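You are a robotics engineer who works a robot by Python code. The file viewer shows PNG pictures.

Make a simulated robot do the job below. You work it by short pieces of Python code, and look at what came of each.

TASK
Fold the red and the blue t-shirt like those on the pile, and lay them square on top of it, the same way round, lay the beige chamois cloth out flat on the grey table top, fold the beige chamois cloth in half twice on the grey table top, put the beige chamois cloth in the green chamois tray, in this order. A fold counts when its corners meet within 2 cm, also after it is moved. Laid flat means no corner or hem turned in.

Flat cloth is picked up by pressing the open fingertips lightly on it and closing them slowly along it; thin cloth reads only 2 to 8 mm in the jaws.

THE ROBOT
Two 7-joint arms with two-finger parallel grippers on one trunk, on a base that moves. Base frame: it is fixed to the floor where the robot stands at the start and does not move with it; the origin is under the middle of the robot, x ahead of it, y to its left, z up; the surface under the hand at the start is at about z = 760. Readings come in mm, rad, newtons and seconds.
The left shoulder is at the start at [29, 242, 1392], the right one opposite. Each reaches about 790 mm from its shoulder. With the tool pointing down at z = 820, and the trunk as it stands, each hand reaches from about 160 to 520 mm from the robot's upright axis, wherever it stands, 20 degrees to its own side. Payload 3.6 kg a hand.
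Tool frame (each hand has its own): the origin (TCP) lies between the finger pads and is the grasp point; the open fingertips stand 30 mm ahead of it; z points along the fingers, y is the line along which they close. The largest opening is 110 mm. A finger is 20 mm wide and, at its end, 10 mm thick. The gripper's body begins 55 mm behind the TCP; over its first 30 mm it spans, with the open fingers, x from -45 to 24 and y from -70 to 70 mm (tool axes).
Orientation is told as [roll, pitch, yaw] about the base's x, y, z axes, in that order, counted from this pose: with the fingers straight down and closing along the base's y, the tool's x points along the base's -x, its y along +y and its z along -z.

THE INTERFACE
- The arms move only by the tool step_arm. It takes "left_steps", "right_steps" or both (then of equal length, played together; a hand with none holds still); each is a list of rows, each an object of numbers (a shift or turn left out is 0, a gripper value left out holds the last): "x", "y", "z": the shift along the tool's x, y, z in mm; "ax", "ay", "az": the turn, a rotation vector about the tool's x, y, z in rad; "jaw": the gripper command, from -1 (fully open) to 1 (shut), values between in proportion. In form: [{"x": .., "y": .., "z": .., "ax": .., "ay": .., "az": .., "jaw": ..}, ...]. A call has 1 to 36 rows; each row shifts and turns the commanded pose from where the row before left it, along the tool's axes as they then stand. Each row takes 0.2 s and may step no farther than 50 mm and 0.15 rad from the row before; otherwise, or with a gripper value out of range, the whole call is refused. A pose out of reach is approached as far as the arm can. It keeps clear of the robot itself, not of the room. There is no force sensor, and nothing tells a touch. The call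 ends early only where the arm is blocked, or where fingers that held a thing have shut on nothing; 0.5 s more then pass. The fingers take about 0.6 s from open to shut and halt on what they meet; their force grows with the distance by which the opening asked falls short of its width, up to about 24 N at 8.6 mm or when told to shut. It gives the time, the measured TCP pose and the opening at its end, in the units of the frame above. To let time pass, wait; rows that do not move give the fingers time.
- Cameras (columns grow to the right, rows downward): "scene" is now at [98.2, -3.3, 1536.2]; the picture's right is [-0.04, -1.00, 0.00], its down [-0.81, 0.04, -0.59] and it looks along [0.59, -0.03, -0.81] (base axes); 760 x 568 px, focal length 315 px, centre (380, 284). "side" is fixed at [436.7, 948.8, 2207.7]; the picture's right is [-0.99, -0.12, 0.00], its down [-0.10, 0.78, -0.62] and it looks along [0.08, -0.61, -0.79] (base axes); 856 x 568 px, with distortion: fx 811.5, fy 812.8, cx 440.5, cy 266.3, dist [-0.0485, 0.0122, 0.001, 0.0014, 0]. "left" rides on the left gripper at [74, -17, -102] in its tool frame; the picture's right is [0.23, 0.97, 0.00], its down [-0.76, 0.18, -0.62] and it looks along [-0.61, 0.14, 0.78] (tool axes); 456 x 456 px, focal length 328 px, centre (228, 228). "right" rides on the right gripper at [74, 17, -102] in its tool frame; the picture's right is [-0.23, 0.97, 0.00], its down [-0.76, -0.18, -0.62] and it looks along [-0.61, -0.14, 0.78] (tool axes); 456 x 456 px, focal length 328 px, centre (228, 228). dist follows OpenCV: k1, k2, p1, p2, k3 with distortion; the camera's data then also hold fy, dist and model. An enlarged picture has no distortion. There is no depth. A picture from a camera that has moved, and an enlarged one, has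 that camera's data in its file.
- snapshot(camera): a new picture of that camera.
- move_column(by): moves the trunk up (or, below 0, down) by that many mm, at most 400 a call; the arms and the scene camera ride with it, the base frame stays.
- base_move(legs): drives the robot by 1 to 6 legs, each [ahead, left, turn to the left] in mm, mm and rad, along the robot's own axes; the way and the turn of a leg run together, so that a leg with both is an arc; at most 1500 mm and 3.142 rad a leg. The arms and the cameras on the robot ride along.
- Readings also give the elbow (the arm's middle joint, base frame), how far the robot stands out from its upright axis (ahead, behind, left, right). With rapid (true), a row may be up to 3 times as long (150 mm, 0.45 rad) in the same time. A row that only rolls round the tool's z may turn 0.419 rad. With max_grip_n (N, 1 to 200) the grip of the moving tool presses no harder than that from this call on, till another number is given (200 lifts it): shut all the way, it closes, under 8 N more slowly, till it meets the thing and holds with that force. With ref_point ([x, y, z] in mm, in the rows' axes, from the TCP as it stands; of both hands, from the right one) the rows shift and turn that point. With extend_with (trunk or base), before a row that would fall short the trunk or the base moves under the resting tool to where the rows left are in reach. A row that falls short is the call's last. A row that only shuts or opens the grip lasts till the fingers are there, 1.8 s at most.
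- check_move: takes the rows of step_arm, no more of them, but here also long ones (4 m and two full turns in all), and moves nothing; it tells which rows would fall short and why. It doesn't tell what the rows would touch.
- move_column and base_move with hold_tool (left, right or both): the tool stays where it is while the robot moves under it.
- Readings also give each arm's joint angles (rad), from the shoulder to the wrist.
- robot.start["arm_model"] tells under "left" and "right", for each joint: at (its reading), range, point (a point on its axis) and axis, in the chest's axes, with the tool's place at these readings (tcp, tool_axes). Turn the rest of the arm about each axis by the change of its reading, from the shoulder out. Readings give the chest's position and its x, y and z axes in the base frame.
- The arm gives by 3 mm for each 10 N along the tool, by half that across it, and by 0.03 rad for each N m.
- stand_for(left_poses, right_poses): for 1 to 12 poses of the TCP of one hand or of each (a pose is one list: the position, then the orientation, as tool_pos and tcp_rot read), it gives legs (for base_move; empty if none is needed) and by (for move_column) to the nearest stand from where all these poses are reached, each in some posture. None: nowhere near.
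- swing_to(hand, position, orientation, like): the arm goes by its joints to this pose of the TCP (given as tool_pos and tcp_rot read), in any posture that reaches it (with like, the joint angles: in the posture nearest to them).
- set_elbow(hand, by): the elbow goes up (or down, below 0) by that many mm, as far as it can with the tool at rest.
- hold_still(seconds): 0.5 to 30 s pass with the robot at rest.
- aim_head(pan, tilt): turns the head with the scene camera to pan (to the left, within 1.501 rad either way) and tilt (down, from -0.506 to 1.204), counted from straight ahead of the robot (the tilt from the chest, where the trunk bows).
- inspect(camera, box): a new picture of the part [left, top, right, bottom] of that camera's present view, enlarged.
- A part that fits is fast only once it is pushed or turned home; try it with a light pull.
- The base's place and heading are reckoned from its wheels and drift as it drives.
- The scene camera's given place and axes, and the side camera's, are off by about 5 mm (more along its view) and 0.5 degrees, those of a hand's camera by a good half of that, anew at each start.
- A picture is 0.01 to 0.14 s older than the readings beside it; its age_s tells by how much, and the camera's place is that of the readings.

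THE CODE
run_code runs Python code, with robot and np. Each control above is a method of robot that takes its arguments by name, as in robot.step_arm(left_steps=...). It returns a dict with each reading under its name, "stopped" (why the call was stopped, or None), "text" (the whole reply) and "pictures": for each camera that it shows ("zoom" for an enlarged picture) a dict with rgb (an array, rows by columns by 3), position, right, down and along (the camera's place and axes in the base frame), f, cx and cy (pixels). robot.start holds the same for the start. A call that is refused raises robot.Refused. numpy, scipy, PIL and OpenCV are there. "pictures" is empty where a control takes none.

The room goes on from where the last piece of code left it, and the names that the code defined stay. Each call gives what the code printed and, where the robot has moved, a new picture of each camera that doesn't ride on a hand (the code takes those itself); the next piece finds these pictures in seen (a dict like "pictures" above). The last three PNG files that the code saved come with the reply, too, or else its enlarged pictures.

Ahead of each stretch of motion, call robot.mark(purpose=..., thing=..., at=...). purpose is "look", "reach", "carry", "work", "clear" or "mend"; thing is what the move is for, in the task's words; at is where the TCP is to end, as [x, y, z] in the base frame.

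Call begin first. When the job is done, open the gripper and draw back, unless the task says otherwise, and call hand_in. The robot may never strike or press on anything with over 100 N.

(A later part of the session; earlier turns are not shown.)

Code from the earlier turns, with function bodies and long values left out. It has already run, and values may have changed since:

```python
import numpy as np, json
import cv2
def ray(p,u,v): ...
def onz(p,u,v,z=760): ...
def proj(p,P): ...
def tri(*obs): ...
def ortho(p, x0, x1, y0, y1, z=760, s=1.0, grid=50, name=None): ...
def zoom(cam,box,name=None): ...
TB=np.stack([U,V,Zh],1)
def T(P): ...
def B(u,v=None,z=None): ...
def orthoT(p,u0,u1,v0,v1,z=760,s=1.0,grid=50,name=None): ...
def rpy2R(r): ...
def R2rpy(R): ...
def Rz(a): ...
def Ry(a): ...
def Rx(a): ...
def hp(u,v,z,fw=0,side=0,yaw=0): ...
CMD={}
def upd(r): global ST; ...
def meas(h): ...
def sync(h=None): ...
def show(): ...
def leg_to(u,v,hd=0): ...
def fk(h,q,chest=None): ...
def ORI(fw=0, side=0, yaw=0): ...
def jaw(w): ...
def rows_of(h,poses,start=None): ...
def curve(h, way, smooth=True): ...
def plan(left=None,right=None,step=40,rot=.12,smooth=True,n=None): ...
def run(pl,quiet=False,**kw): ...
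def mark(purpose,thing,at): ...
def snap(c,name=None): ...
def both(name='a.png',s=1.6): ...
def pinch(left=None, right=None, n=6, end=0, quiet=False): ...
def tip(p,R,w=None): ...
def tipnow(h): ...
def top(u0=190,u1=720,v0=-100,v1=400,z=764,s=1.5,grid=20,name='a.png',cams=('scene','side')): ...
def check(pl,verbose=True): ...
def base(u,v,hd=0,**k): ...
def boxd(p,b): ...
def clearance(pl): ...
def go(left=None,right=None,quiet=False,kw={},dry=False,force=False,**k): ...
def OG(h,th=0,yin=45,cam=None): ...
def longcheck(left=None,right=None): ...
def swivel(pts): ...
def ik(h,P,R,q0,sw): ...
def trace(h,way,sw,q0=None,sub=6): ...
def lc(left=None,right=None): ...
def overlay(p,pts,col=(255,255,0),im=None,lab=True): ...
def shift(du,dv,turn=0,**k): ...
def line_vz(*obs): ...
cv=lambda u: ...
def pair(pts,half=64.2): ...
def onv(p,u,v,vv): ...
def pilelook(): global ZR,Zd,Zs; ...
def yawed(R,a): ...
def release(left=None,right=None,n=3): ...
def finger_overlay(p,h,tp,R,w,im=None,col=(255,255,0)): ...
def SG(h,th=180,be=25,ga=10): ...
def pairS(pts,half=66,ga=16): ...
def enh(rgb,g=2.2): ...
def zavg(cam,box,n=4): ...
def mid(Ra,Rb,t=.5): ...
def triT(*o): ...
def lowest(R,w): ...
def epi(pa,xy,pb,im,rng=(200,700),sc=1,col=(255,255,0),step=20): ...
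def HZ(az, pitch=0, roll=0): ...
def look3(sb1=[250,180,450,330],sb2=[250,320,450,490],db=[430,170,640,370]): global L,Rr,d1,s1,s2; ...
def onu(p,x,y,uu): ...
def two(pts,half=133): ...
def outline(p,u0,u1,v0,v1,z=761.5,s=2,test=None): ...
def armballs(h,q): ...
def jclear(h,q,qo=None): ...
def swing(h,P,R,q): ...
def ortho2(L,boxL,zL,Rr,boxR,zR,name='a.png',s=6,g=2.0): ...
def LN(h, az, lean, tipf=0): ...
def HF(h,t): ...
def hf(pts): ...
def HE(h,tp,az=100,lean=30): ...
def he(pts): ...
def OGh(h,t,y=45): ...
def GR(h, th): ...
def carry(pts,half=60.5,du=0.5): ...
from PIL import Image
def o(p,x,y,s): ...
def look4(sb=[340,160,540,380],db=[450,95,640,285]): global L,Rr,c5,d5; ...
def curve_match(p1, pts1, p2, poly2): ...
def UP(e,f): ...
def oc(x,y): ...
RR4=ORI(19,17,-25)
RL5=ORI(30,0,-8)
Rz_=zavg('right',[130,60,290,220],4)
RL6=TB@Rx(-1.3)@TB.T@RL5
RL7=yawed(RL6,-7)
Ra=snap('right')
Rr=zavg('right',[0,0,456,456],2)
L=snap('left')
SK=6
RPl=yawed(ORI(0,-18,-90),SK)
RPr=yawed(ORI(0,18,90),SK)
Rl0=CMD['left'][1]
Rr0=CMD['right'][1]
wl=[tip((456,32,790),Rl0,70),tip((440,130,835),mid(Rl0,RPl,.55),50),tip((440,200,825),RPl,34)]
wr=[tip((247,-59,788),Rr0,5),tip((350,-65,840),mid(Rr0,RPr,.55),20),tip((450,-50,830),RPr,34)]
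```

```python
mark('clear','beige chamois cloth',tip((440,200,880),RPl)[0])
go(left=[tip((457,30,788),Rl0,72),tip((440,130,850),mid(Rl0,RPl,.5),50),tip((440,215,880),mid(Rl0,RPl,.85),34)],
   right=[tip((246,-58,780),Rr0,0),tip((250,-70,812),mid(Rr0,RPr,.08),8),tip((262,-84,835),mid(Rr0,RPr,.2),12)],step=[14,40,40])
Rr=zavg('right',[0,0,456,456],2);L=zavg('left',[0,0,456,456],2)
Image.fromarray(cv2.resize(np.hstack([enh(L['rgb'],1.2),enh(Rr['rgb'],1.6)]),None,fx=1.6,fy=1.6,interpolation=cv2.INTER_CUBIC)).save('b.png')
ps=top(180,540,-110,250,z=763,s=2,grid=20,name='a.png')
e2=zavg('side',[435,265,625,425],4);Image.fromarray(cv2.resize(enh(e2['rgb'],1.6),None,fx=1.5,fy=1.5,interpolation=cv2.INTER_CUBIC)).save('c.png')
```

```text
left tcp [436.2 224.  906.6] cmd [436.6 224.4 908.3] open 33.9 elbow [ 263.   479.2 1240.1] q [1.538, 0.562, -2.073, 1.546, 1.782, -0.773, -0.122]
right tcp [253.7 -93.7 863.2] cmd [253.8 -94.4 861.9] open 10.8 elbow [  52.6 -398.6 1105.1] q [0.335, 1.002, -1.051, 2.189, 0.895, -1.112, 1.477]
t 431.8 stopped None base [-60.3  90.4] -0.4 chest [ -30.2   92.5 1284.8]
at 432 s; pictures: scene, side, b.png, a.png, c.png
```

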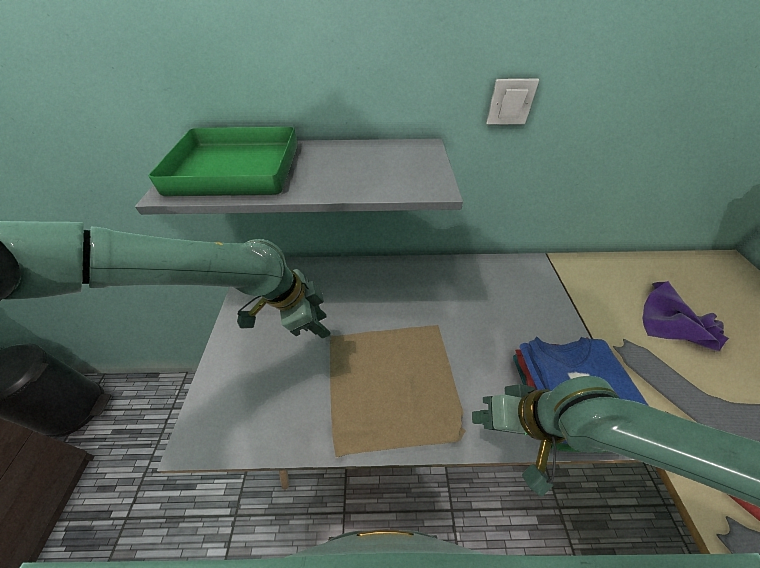

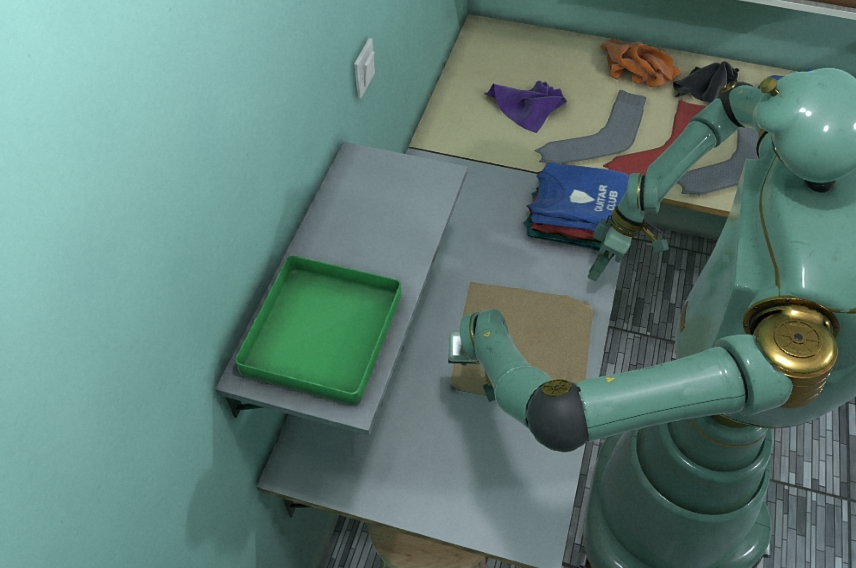

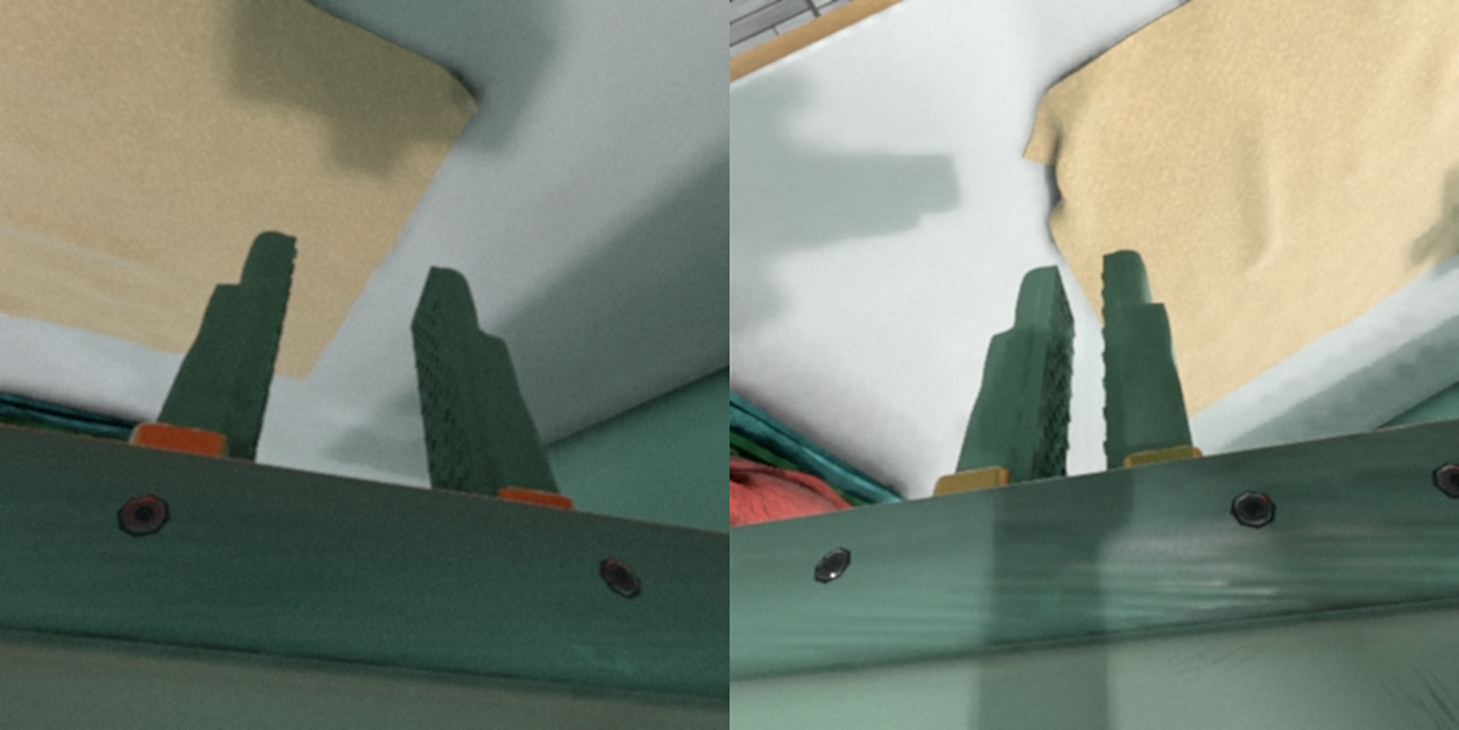

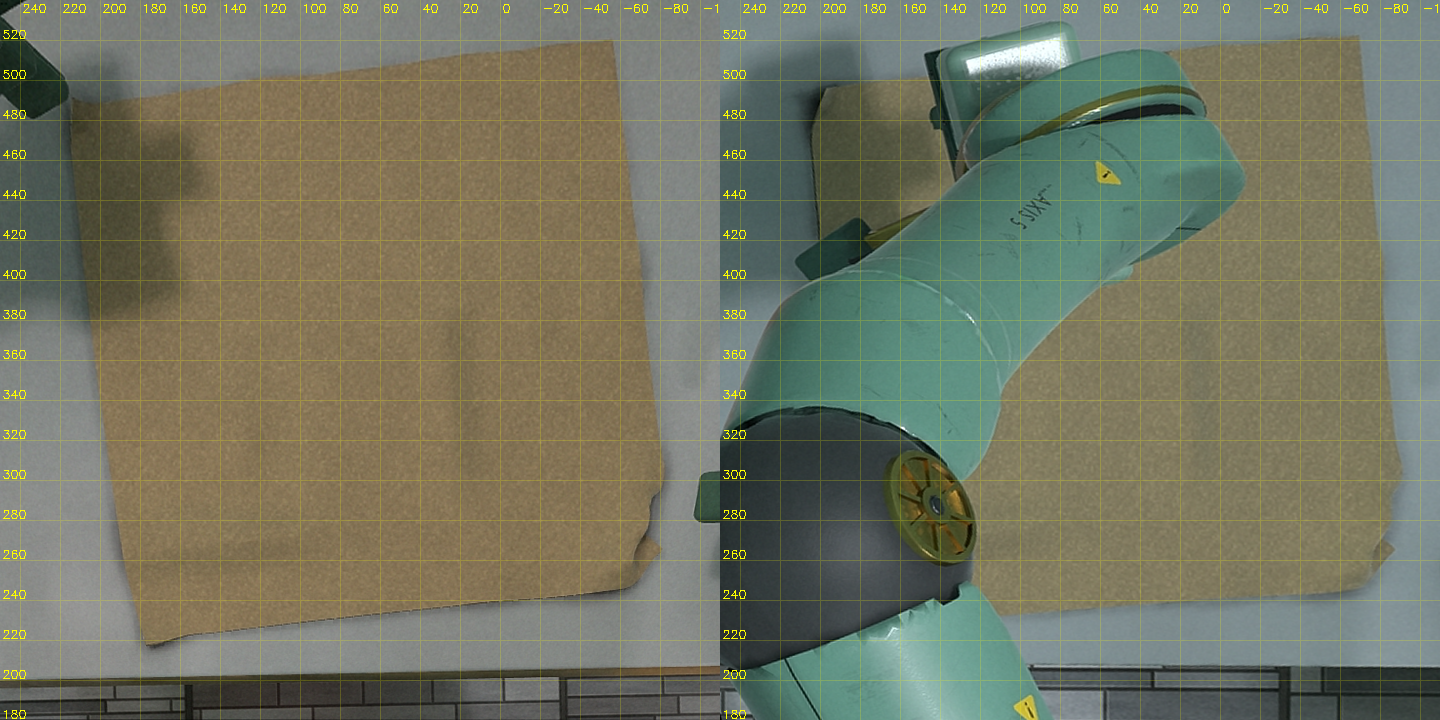

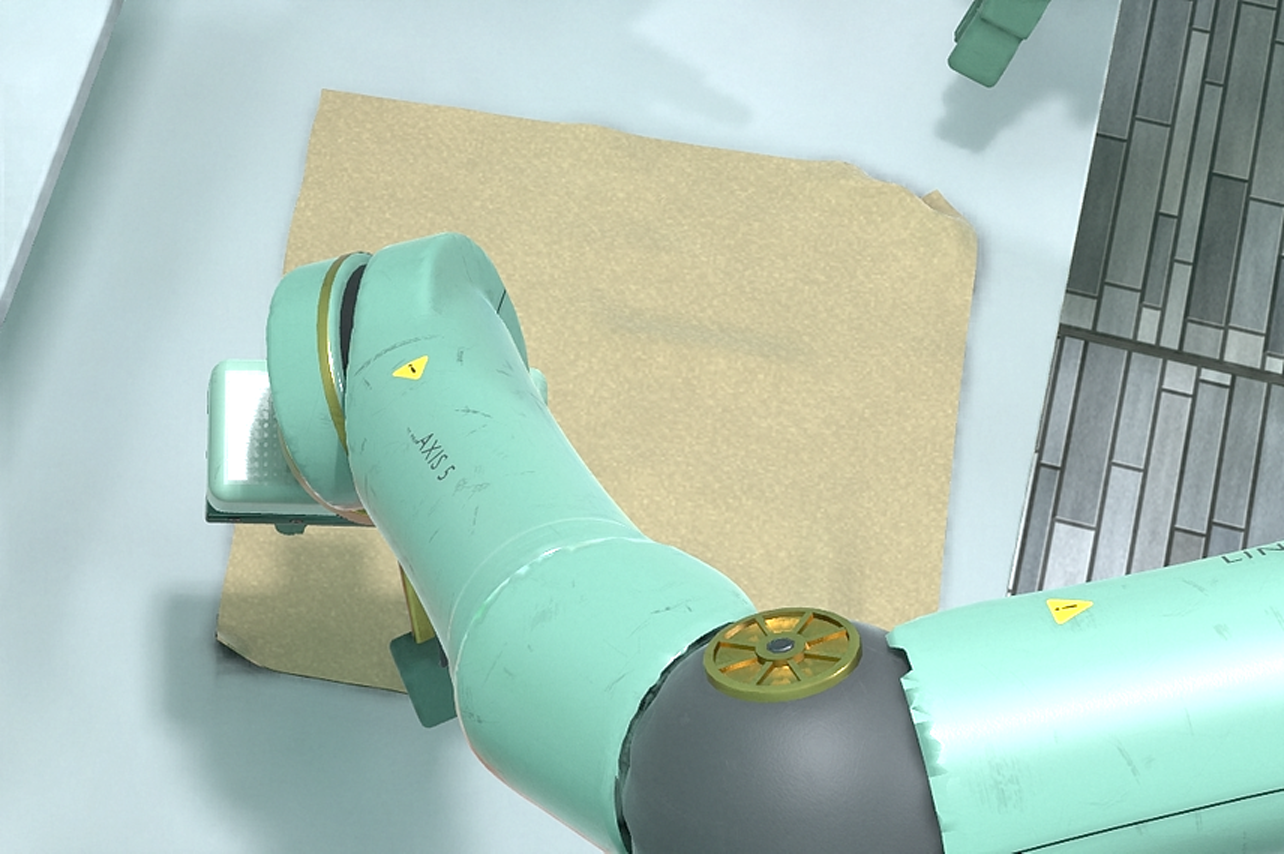

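```python
Rz_=zavg('right',[150,30,280,160],6);Image.fromarray(cv2.resize(enh(Rz_['rgb'],1.4),None,fx=2,fy=2,interpolation=cv2.INTER_CUBIC)).save('a.png')
a1=zavg('scene',[432,410,482,450],8);a2=zavg('side',[555,283,605,319],8)
Image.fromarray(np.hstack([enh(a1['rgb'],1.6),enh(a2['rgb'],1.6)[:568]])).save('b.png')
Image.fromarray(np.hstack([orthoT(q,230,330,-105,-35,z=762.5,s=7,grid=10) for q in (Rz_,a1,a2)])).save('c.png')
print(T(Rz_['position']))
```

```text
[ 155.2 -105.9  943. ]
at 432 s; pictures: a.png, b.png, c.png
```

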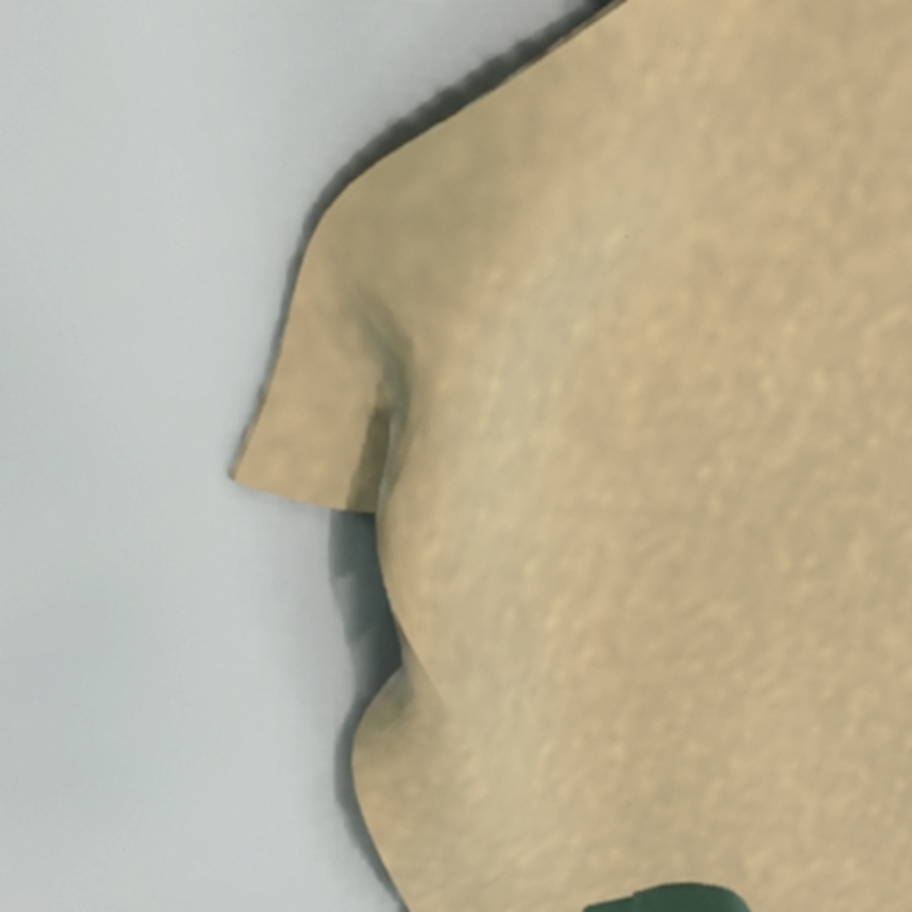

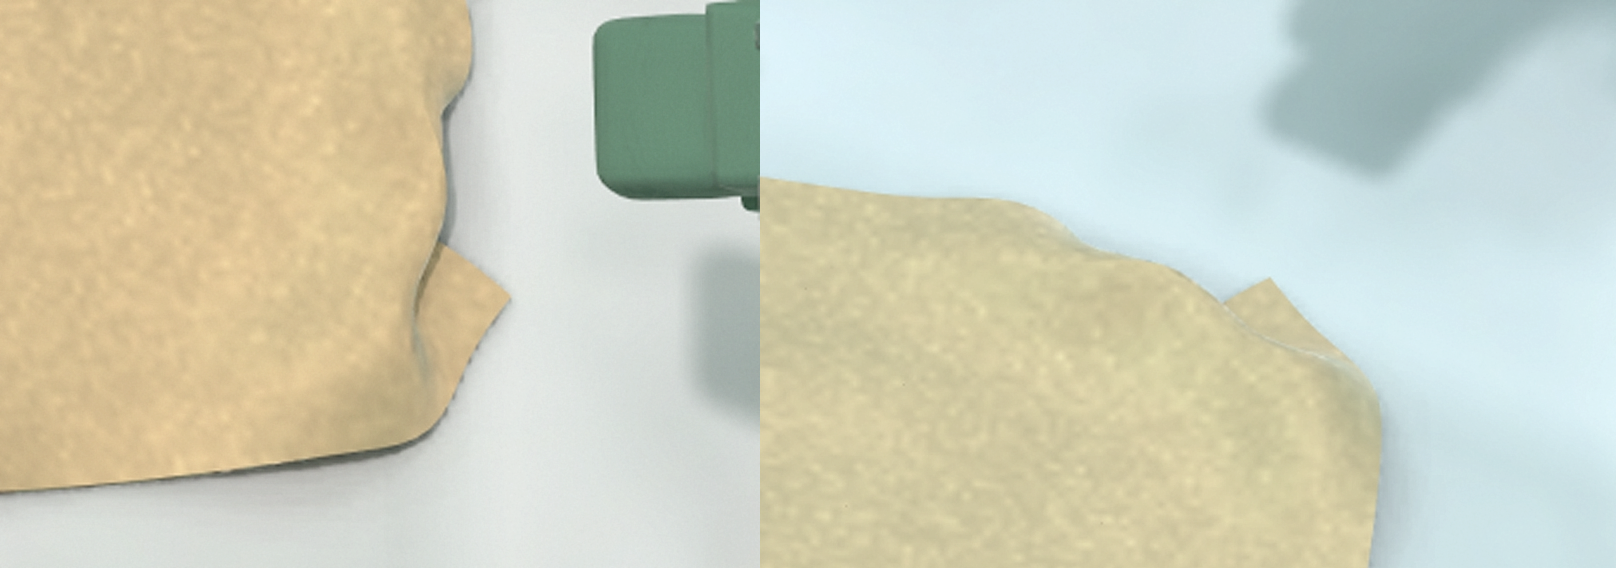

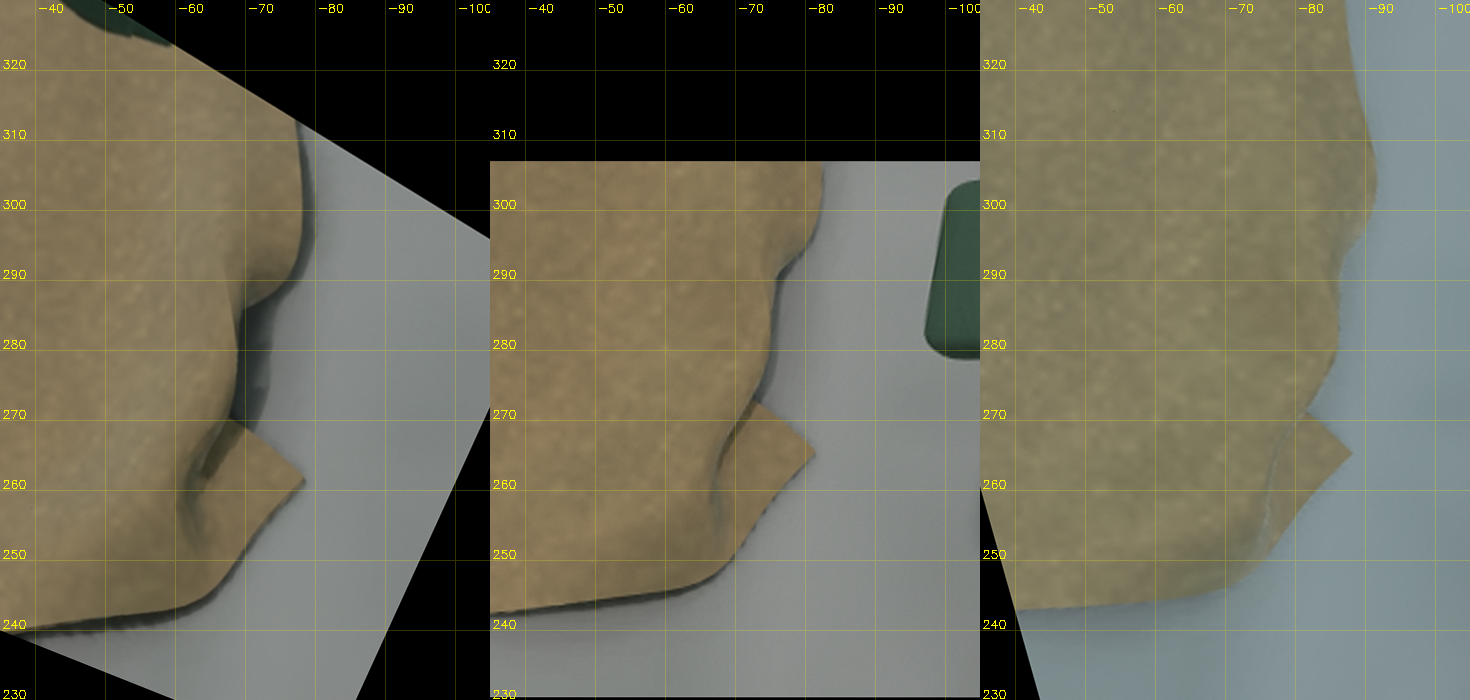

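```python
RL8=ORI(26,-8,-30);RR8=ORI(0,-6,0)
print((RL8.T@TB).round(2),(RR8.T@TB).round(2))
mark('mend','beige chamois cloth',tip((255,-78.5,760.5),RR8)[0])
go(left=[tip((410,90,830),mid(CMD['left'][1],RL8,.7),12),tip((398,38,786),RL8,0),tip((398,35,763),RL8,0)],
   right=[tip((257,-80,806),mid(CMD['right'][1],RR8,.7),0),tip((255,-79,784),RR8,0),tip((255,-79,776),RR8,0)],step=[45,35,9])
Rz_=zavg('right',[140,70,320,250],3)
im=finger_overlay(Rz_,'right',(255,-78.5,763),RR8,0,enh(Rz_['rgb'],1.5).copy())
Image.fromarray(cv2.resize(im,None,fx=2,fy=2,interpolation=cv2.INTER_CUBIC)).save('a.png')
orthoT(Rz_,220,310,-110,-30,z=763,s=9,grid=10,name='c.png')
print(T(meas('right')[0]+30*meas('right')[1][:,2]))
```

```text
[[-0.78  0.44 -0.45]
 [ 0.45  0.89  0.1 ]
 [ 0.44 -0.13 -0.89]] [[-1.   -0.    0.  ]
 [-0.    0.99 -0.1 ]
 [-0.   -0.1  -0.99]]
left tcp [384.7  37.3 790. ] cmd [384.8  38.8 789.7] open 0.0 elbow [ 250.6  300.1 1117.1] q [1.114, -0.026, -2.012, 1.211, 0.88, -1.079, 1.595]
right tcp [254.8 -75.  806.5] cmd [255.  -75.9 805.8] open 0.0 elbow [ 122.6 -308.  1049.8] q [0.555, 0.62, -1.241, 1.873, 1.218, -1.892, 1.765]
t 434.2 stopped None base [-60.3  90.4] -0.4 chest [ -30.6   92.3 1285.8]
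[254.8 -78.1 776.7]
at 434 s; pictures: scene, side, a.png, c.png
```

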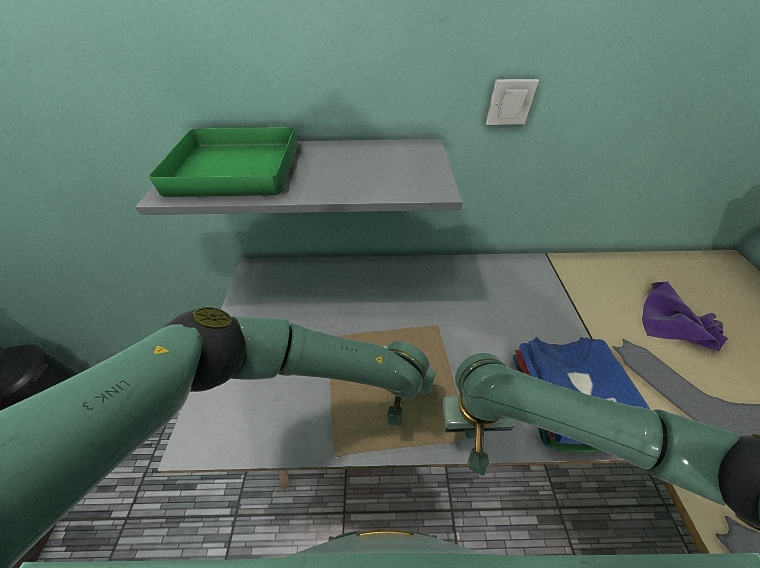

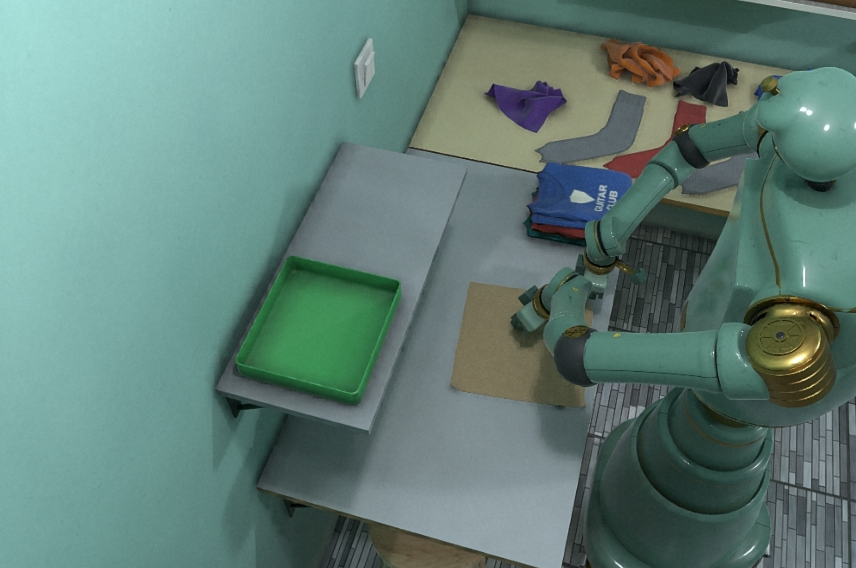

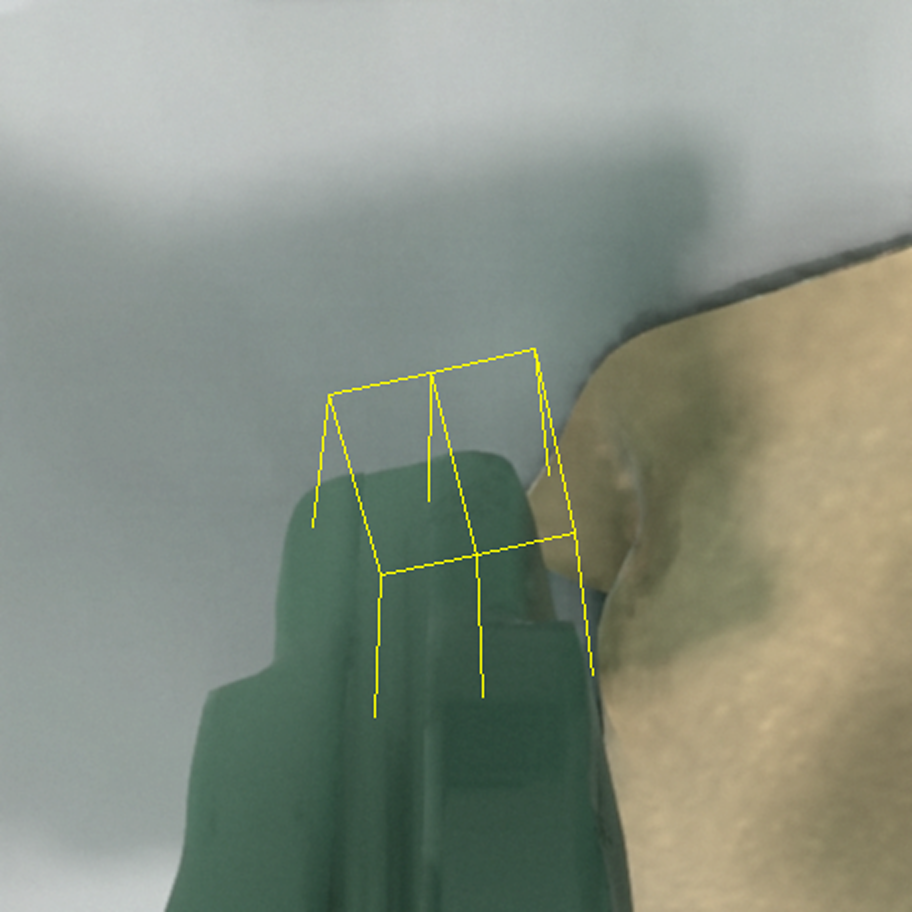

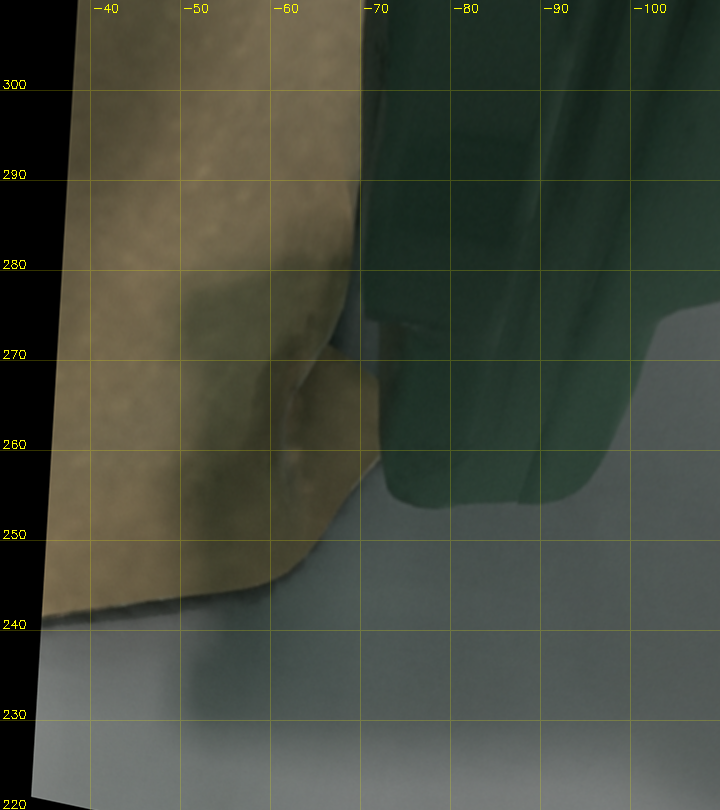

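```python
mark('mend','beige chamois cloth',tip((238.5,-82.5,760.3),RR8)[0])
go(left=[tip((398,35,760.3),RL8,0)],right=[tip((258,-75.3,760.3),RR8,0)],n=3)
Ra=zavg('right',[140,70,320,250],2)
go(right=[tip((238.5,-82.5,760.3),RR8,0)],n=5)
Rz_=zavg('right',[140,70,320,250],2)
Image.fromarray(cv2.resize(np.hstack([enh(Ra['rgb'],1.5),enh(Rz_['rgb'],1.5)]),None,fx=1.6,fy=1.6,interpolation=cv2.INTER_CUBIC)).save('a.png')
L=snap('left');Image.fromarray(cv2.resize(enh(L['rgb'],1.3),None,fx=1.6,fy=1.6,interpolation=cv2.INTER_CUBIC)).save('b.png')
```

```text
left tcp [385.   37.1 789.7] cmd [384.8  38.8 787. ] open 0.0 elbow [ 250.7  300.2 1116. ] q [1.11, -0.026, -2.012, 1.208, 0.874, -1.075, 1.595]
right tcp [257.4 -71.4 790.9] cmd [258.  -72.2 790.1] open 0.0 elbow [ 122.5 -299.8 1044.9] q [0.545, 0.592, -1.246, 1.808, 1.175, -1.84, 1.721]
t 435.1 stopped None base [-60.3  90.4] -0.4 chest [ -31.1   92.6 1285.9]
left tcp [385.   37.1 789.6] cmd [384.8  38.8 787. ] open 0.0 elbow [ 250.7  300.2 1116. ] q [1.11, -0.026, -2.012, 1.208, 0.873, -1.075, 1.597]
right tcp [238.2 -77.7 790.6] cmd [238.5 -79.4 790.1] open 0.0 elbow [ 111.  -310.8 1045.1] q [0.51, 0.63, -1.257, 1.869, 1.148, -1.836, 1.749]
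t 436.5 stopped None base [-60.3  90.4] -0.4 chest [ -31.1   92.5 1285.8]
at 437 s; pictures: scene, side, a.png, b.png
```

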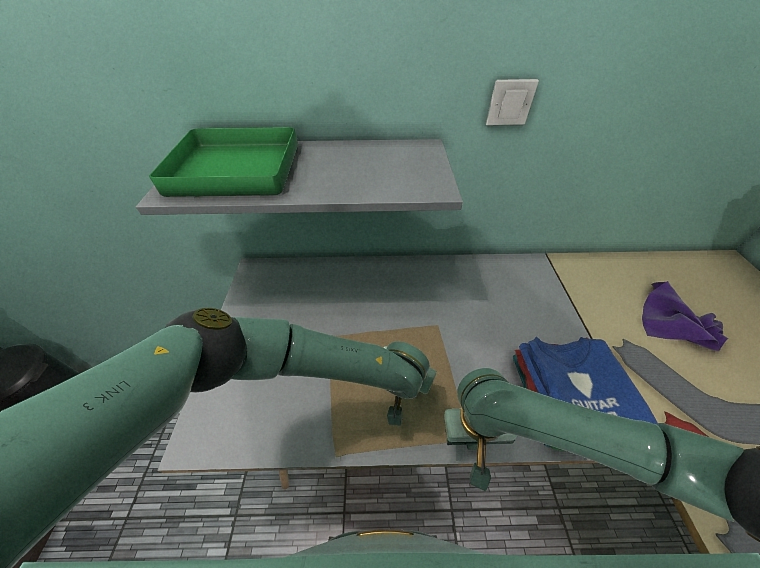

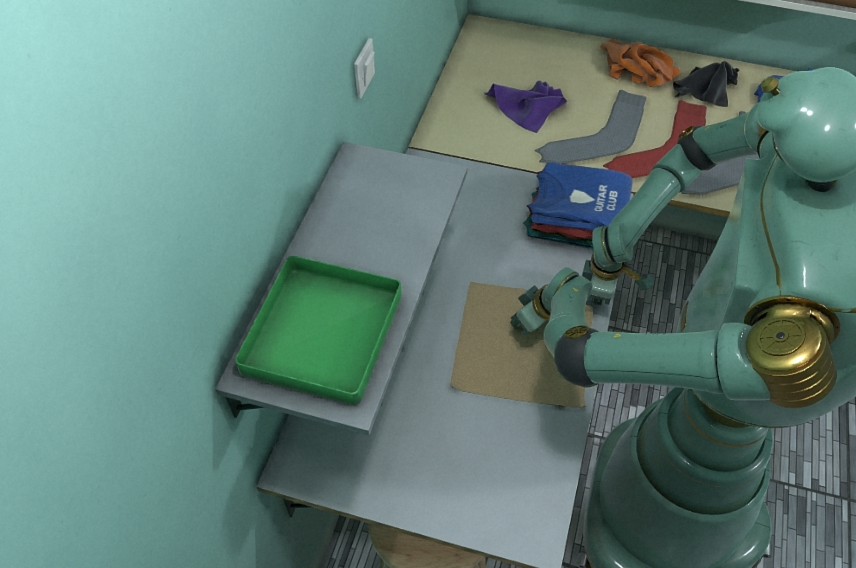

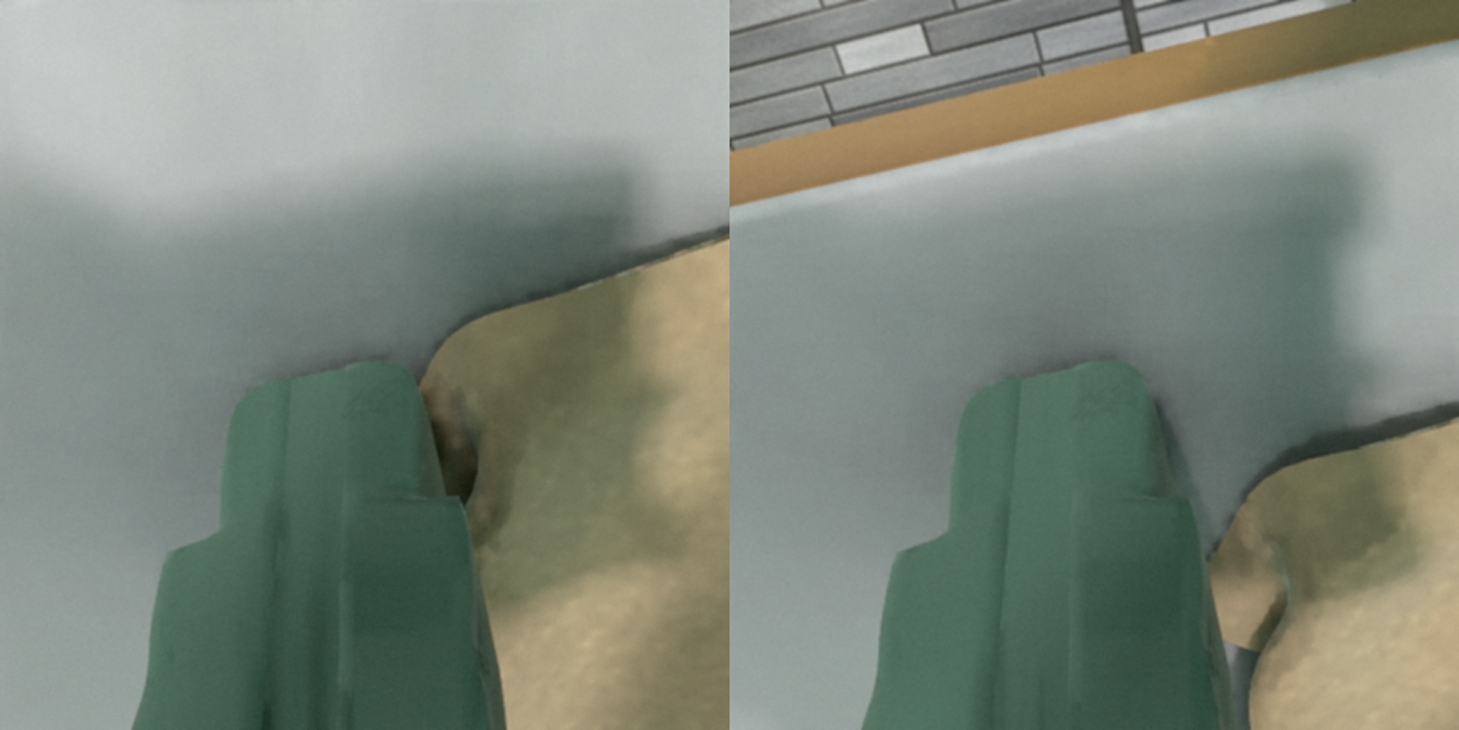

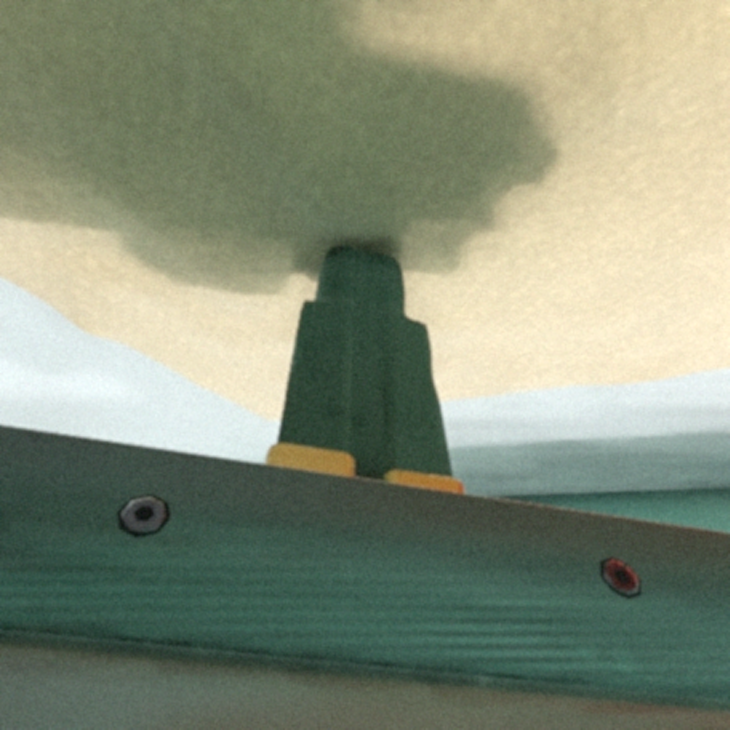

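```python
mark('mend','beige chamois cloth',tip((248,-79,757.3),RR8)[0])
go(right=[tip((241,-82,768),RR8,0),tip((256,-76.5,770),RR8,0),tip((258.5,-75.3,757.3),RR8,0)],step=[10,15,7])
Ra=zavg('right',[140,70,320,250],2)
go(right=[tip((248,-79,757.3),RR8,0)],n=3)
Rz_=zavg('right',[140,70,320,250],2)
Image.fromarray(cv2.resize(np.hstack([enh(Ra['rgb'],1.5),enh(Rz_['rgb'],1.5)]),None,fx=1.6,fy=1.6,interpolation=cv2.INTER_CUBIC)).save('a.png')
```

```text
left tcp [384.9  37.1 789.6] cmd [384.8  38.8 787. ] open 0.0 elbow [ 250.7  300.2 1116. ] q [1.11, -0.026, -2.012, 1.206, 0.873, -1.075, 1.595]
right tcp [257.9 -70.4 789.5] cmd [258.5 -72.2 787.1] open 0.0 elbow [ 122.3 -297.8 1044. ] q [0.541, 0.585, -1.244, 1.799, 1.169, -1.836, 1.716]
t 437.8 stopped None base [-60.3  90.4] -0.4 chest [ -31.2   92.7 1286.2]
left tcp [384.9  37.1 789.7] cmd [384.8  38.8 787. ] open 0.0 elbow [ 250.7  300.2 1116. ] q [1.11, -0.026, -2.012, 1.208, 0.873, -1.075, 1.595]
right tcp [248.8 -73.8 789.5] cmd [248.  -75.9 787.1] open 0.0 elbow [ 116.  -304.1 1043.9] q [0.524, 0.607, -1.248, 1.833, 1.152, -1.831, 1.728]
t 438.8 stopped None base [-60.3  90.4] -0.4 chest [ -31.1   92.9 1286.2]
at 439 s; pictures: scene, side, a.png
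```

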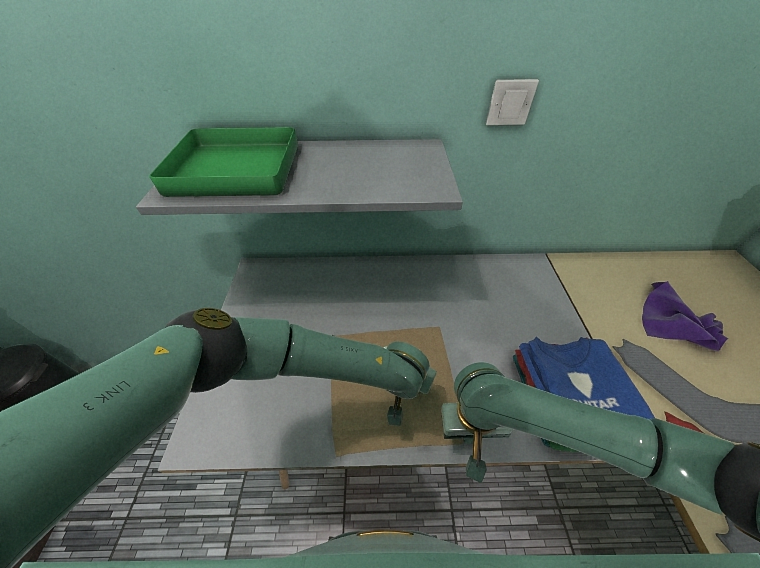

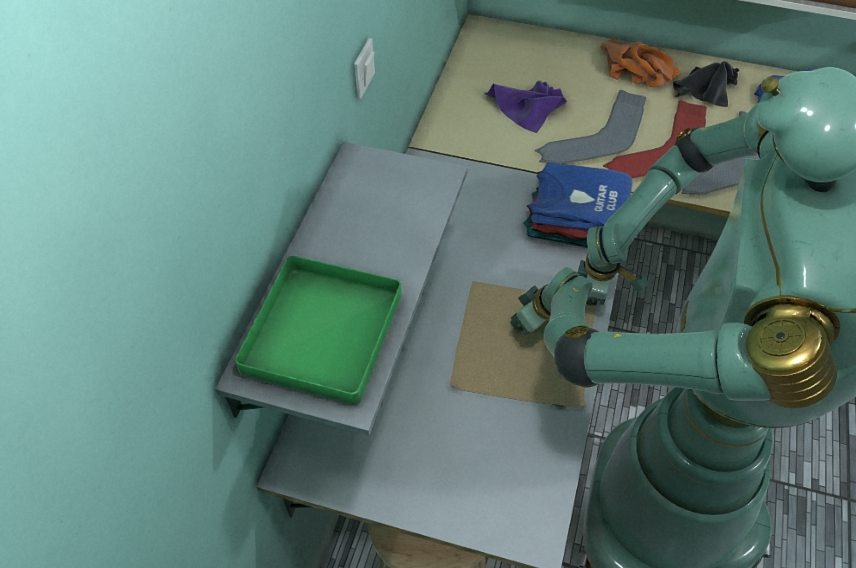

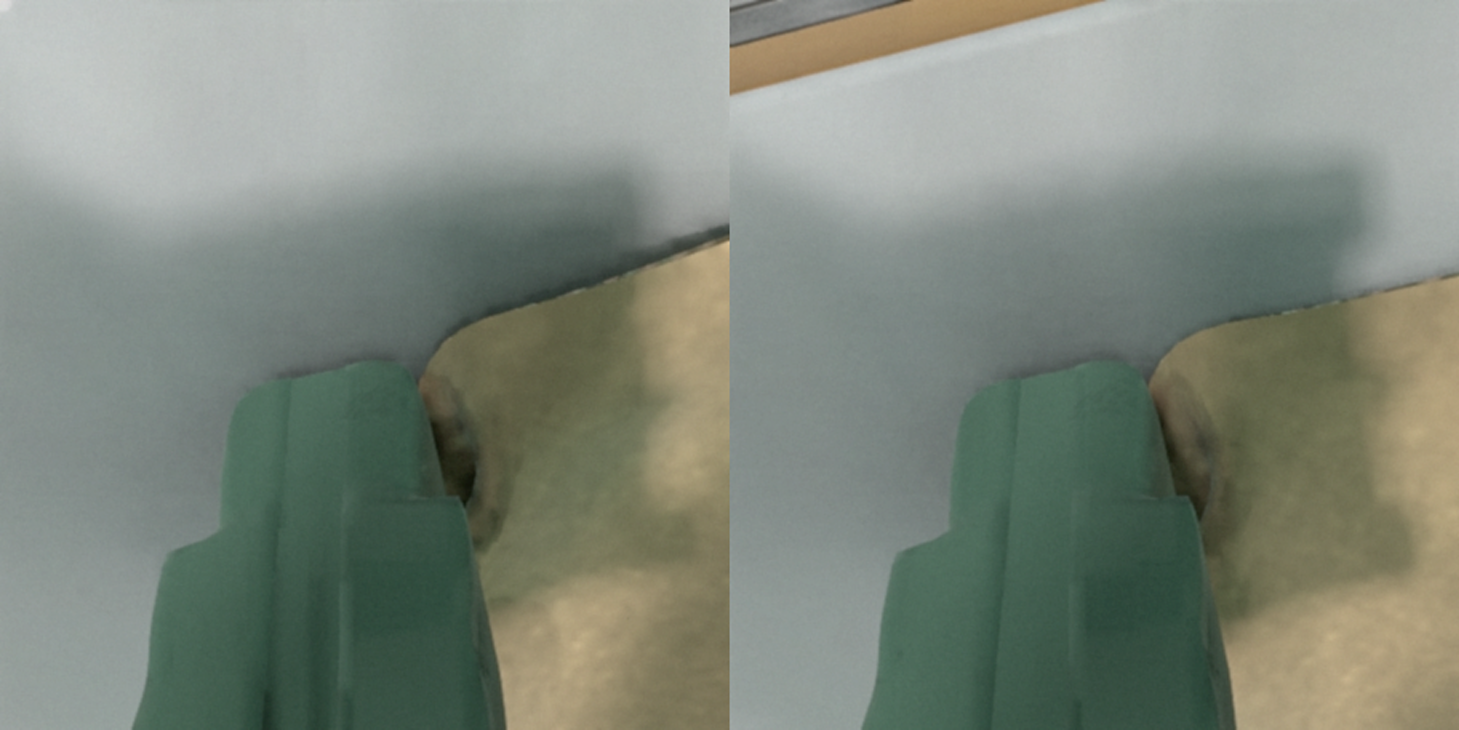

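```python
RR9=yawed(RR8,-42)
mark('mend','beige chamois cloth',tip((231.5,-87,757.3),RR9)[0])
go(right=[tip((240,-84,757.3),yawed(RR8,-21),0),tip((231.5,-87,757.3),RR9,0)],n=7)
Rz_=zavg('right',[140,70,320,250],2);Rr=snap('right')
Image.fromarray(cv2.resize(np.hstack([enh(Rr['rgb'],1.5),enh(Rz_['rgb'],1.5)]),None,fx=1.6,fy=1.6,interpolation=cv2.INTER_CUBIC)).save('a.png')
orthoT(Rr,200,340,-120,20,z=762,s=6,grid=10,name='c.png')
```

```text
left tcp [384.8  37.1 789.7] cmd [384.8  38.8 787. ] open 0.0 elbow [ 250.7  300.2 1116. ] q [1.112, -0.026, -2.011, 1.211, 0.873, -1.077, 1.597]
right tcp [234.2 -82.8 789.6] cmd [233.6 -84.7 787.1] open 0.0 elbow [  96.6 -310.  1037.1] q [0.436, 0.623, -1.138, 1.855, 1.208, -1.878, 2.403]
t 440.6 stopped None base [-60.3  90.4] -0.4 chest [ -31.1   92.8 1285.5]
at 441 s; pictures: scene, side, a.png, c.png
```

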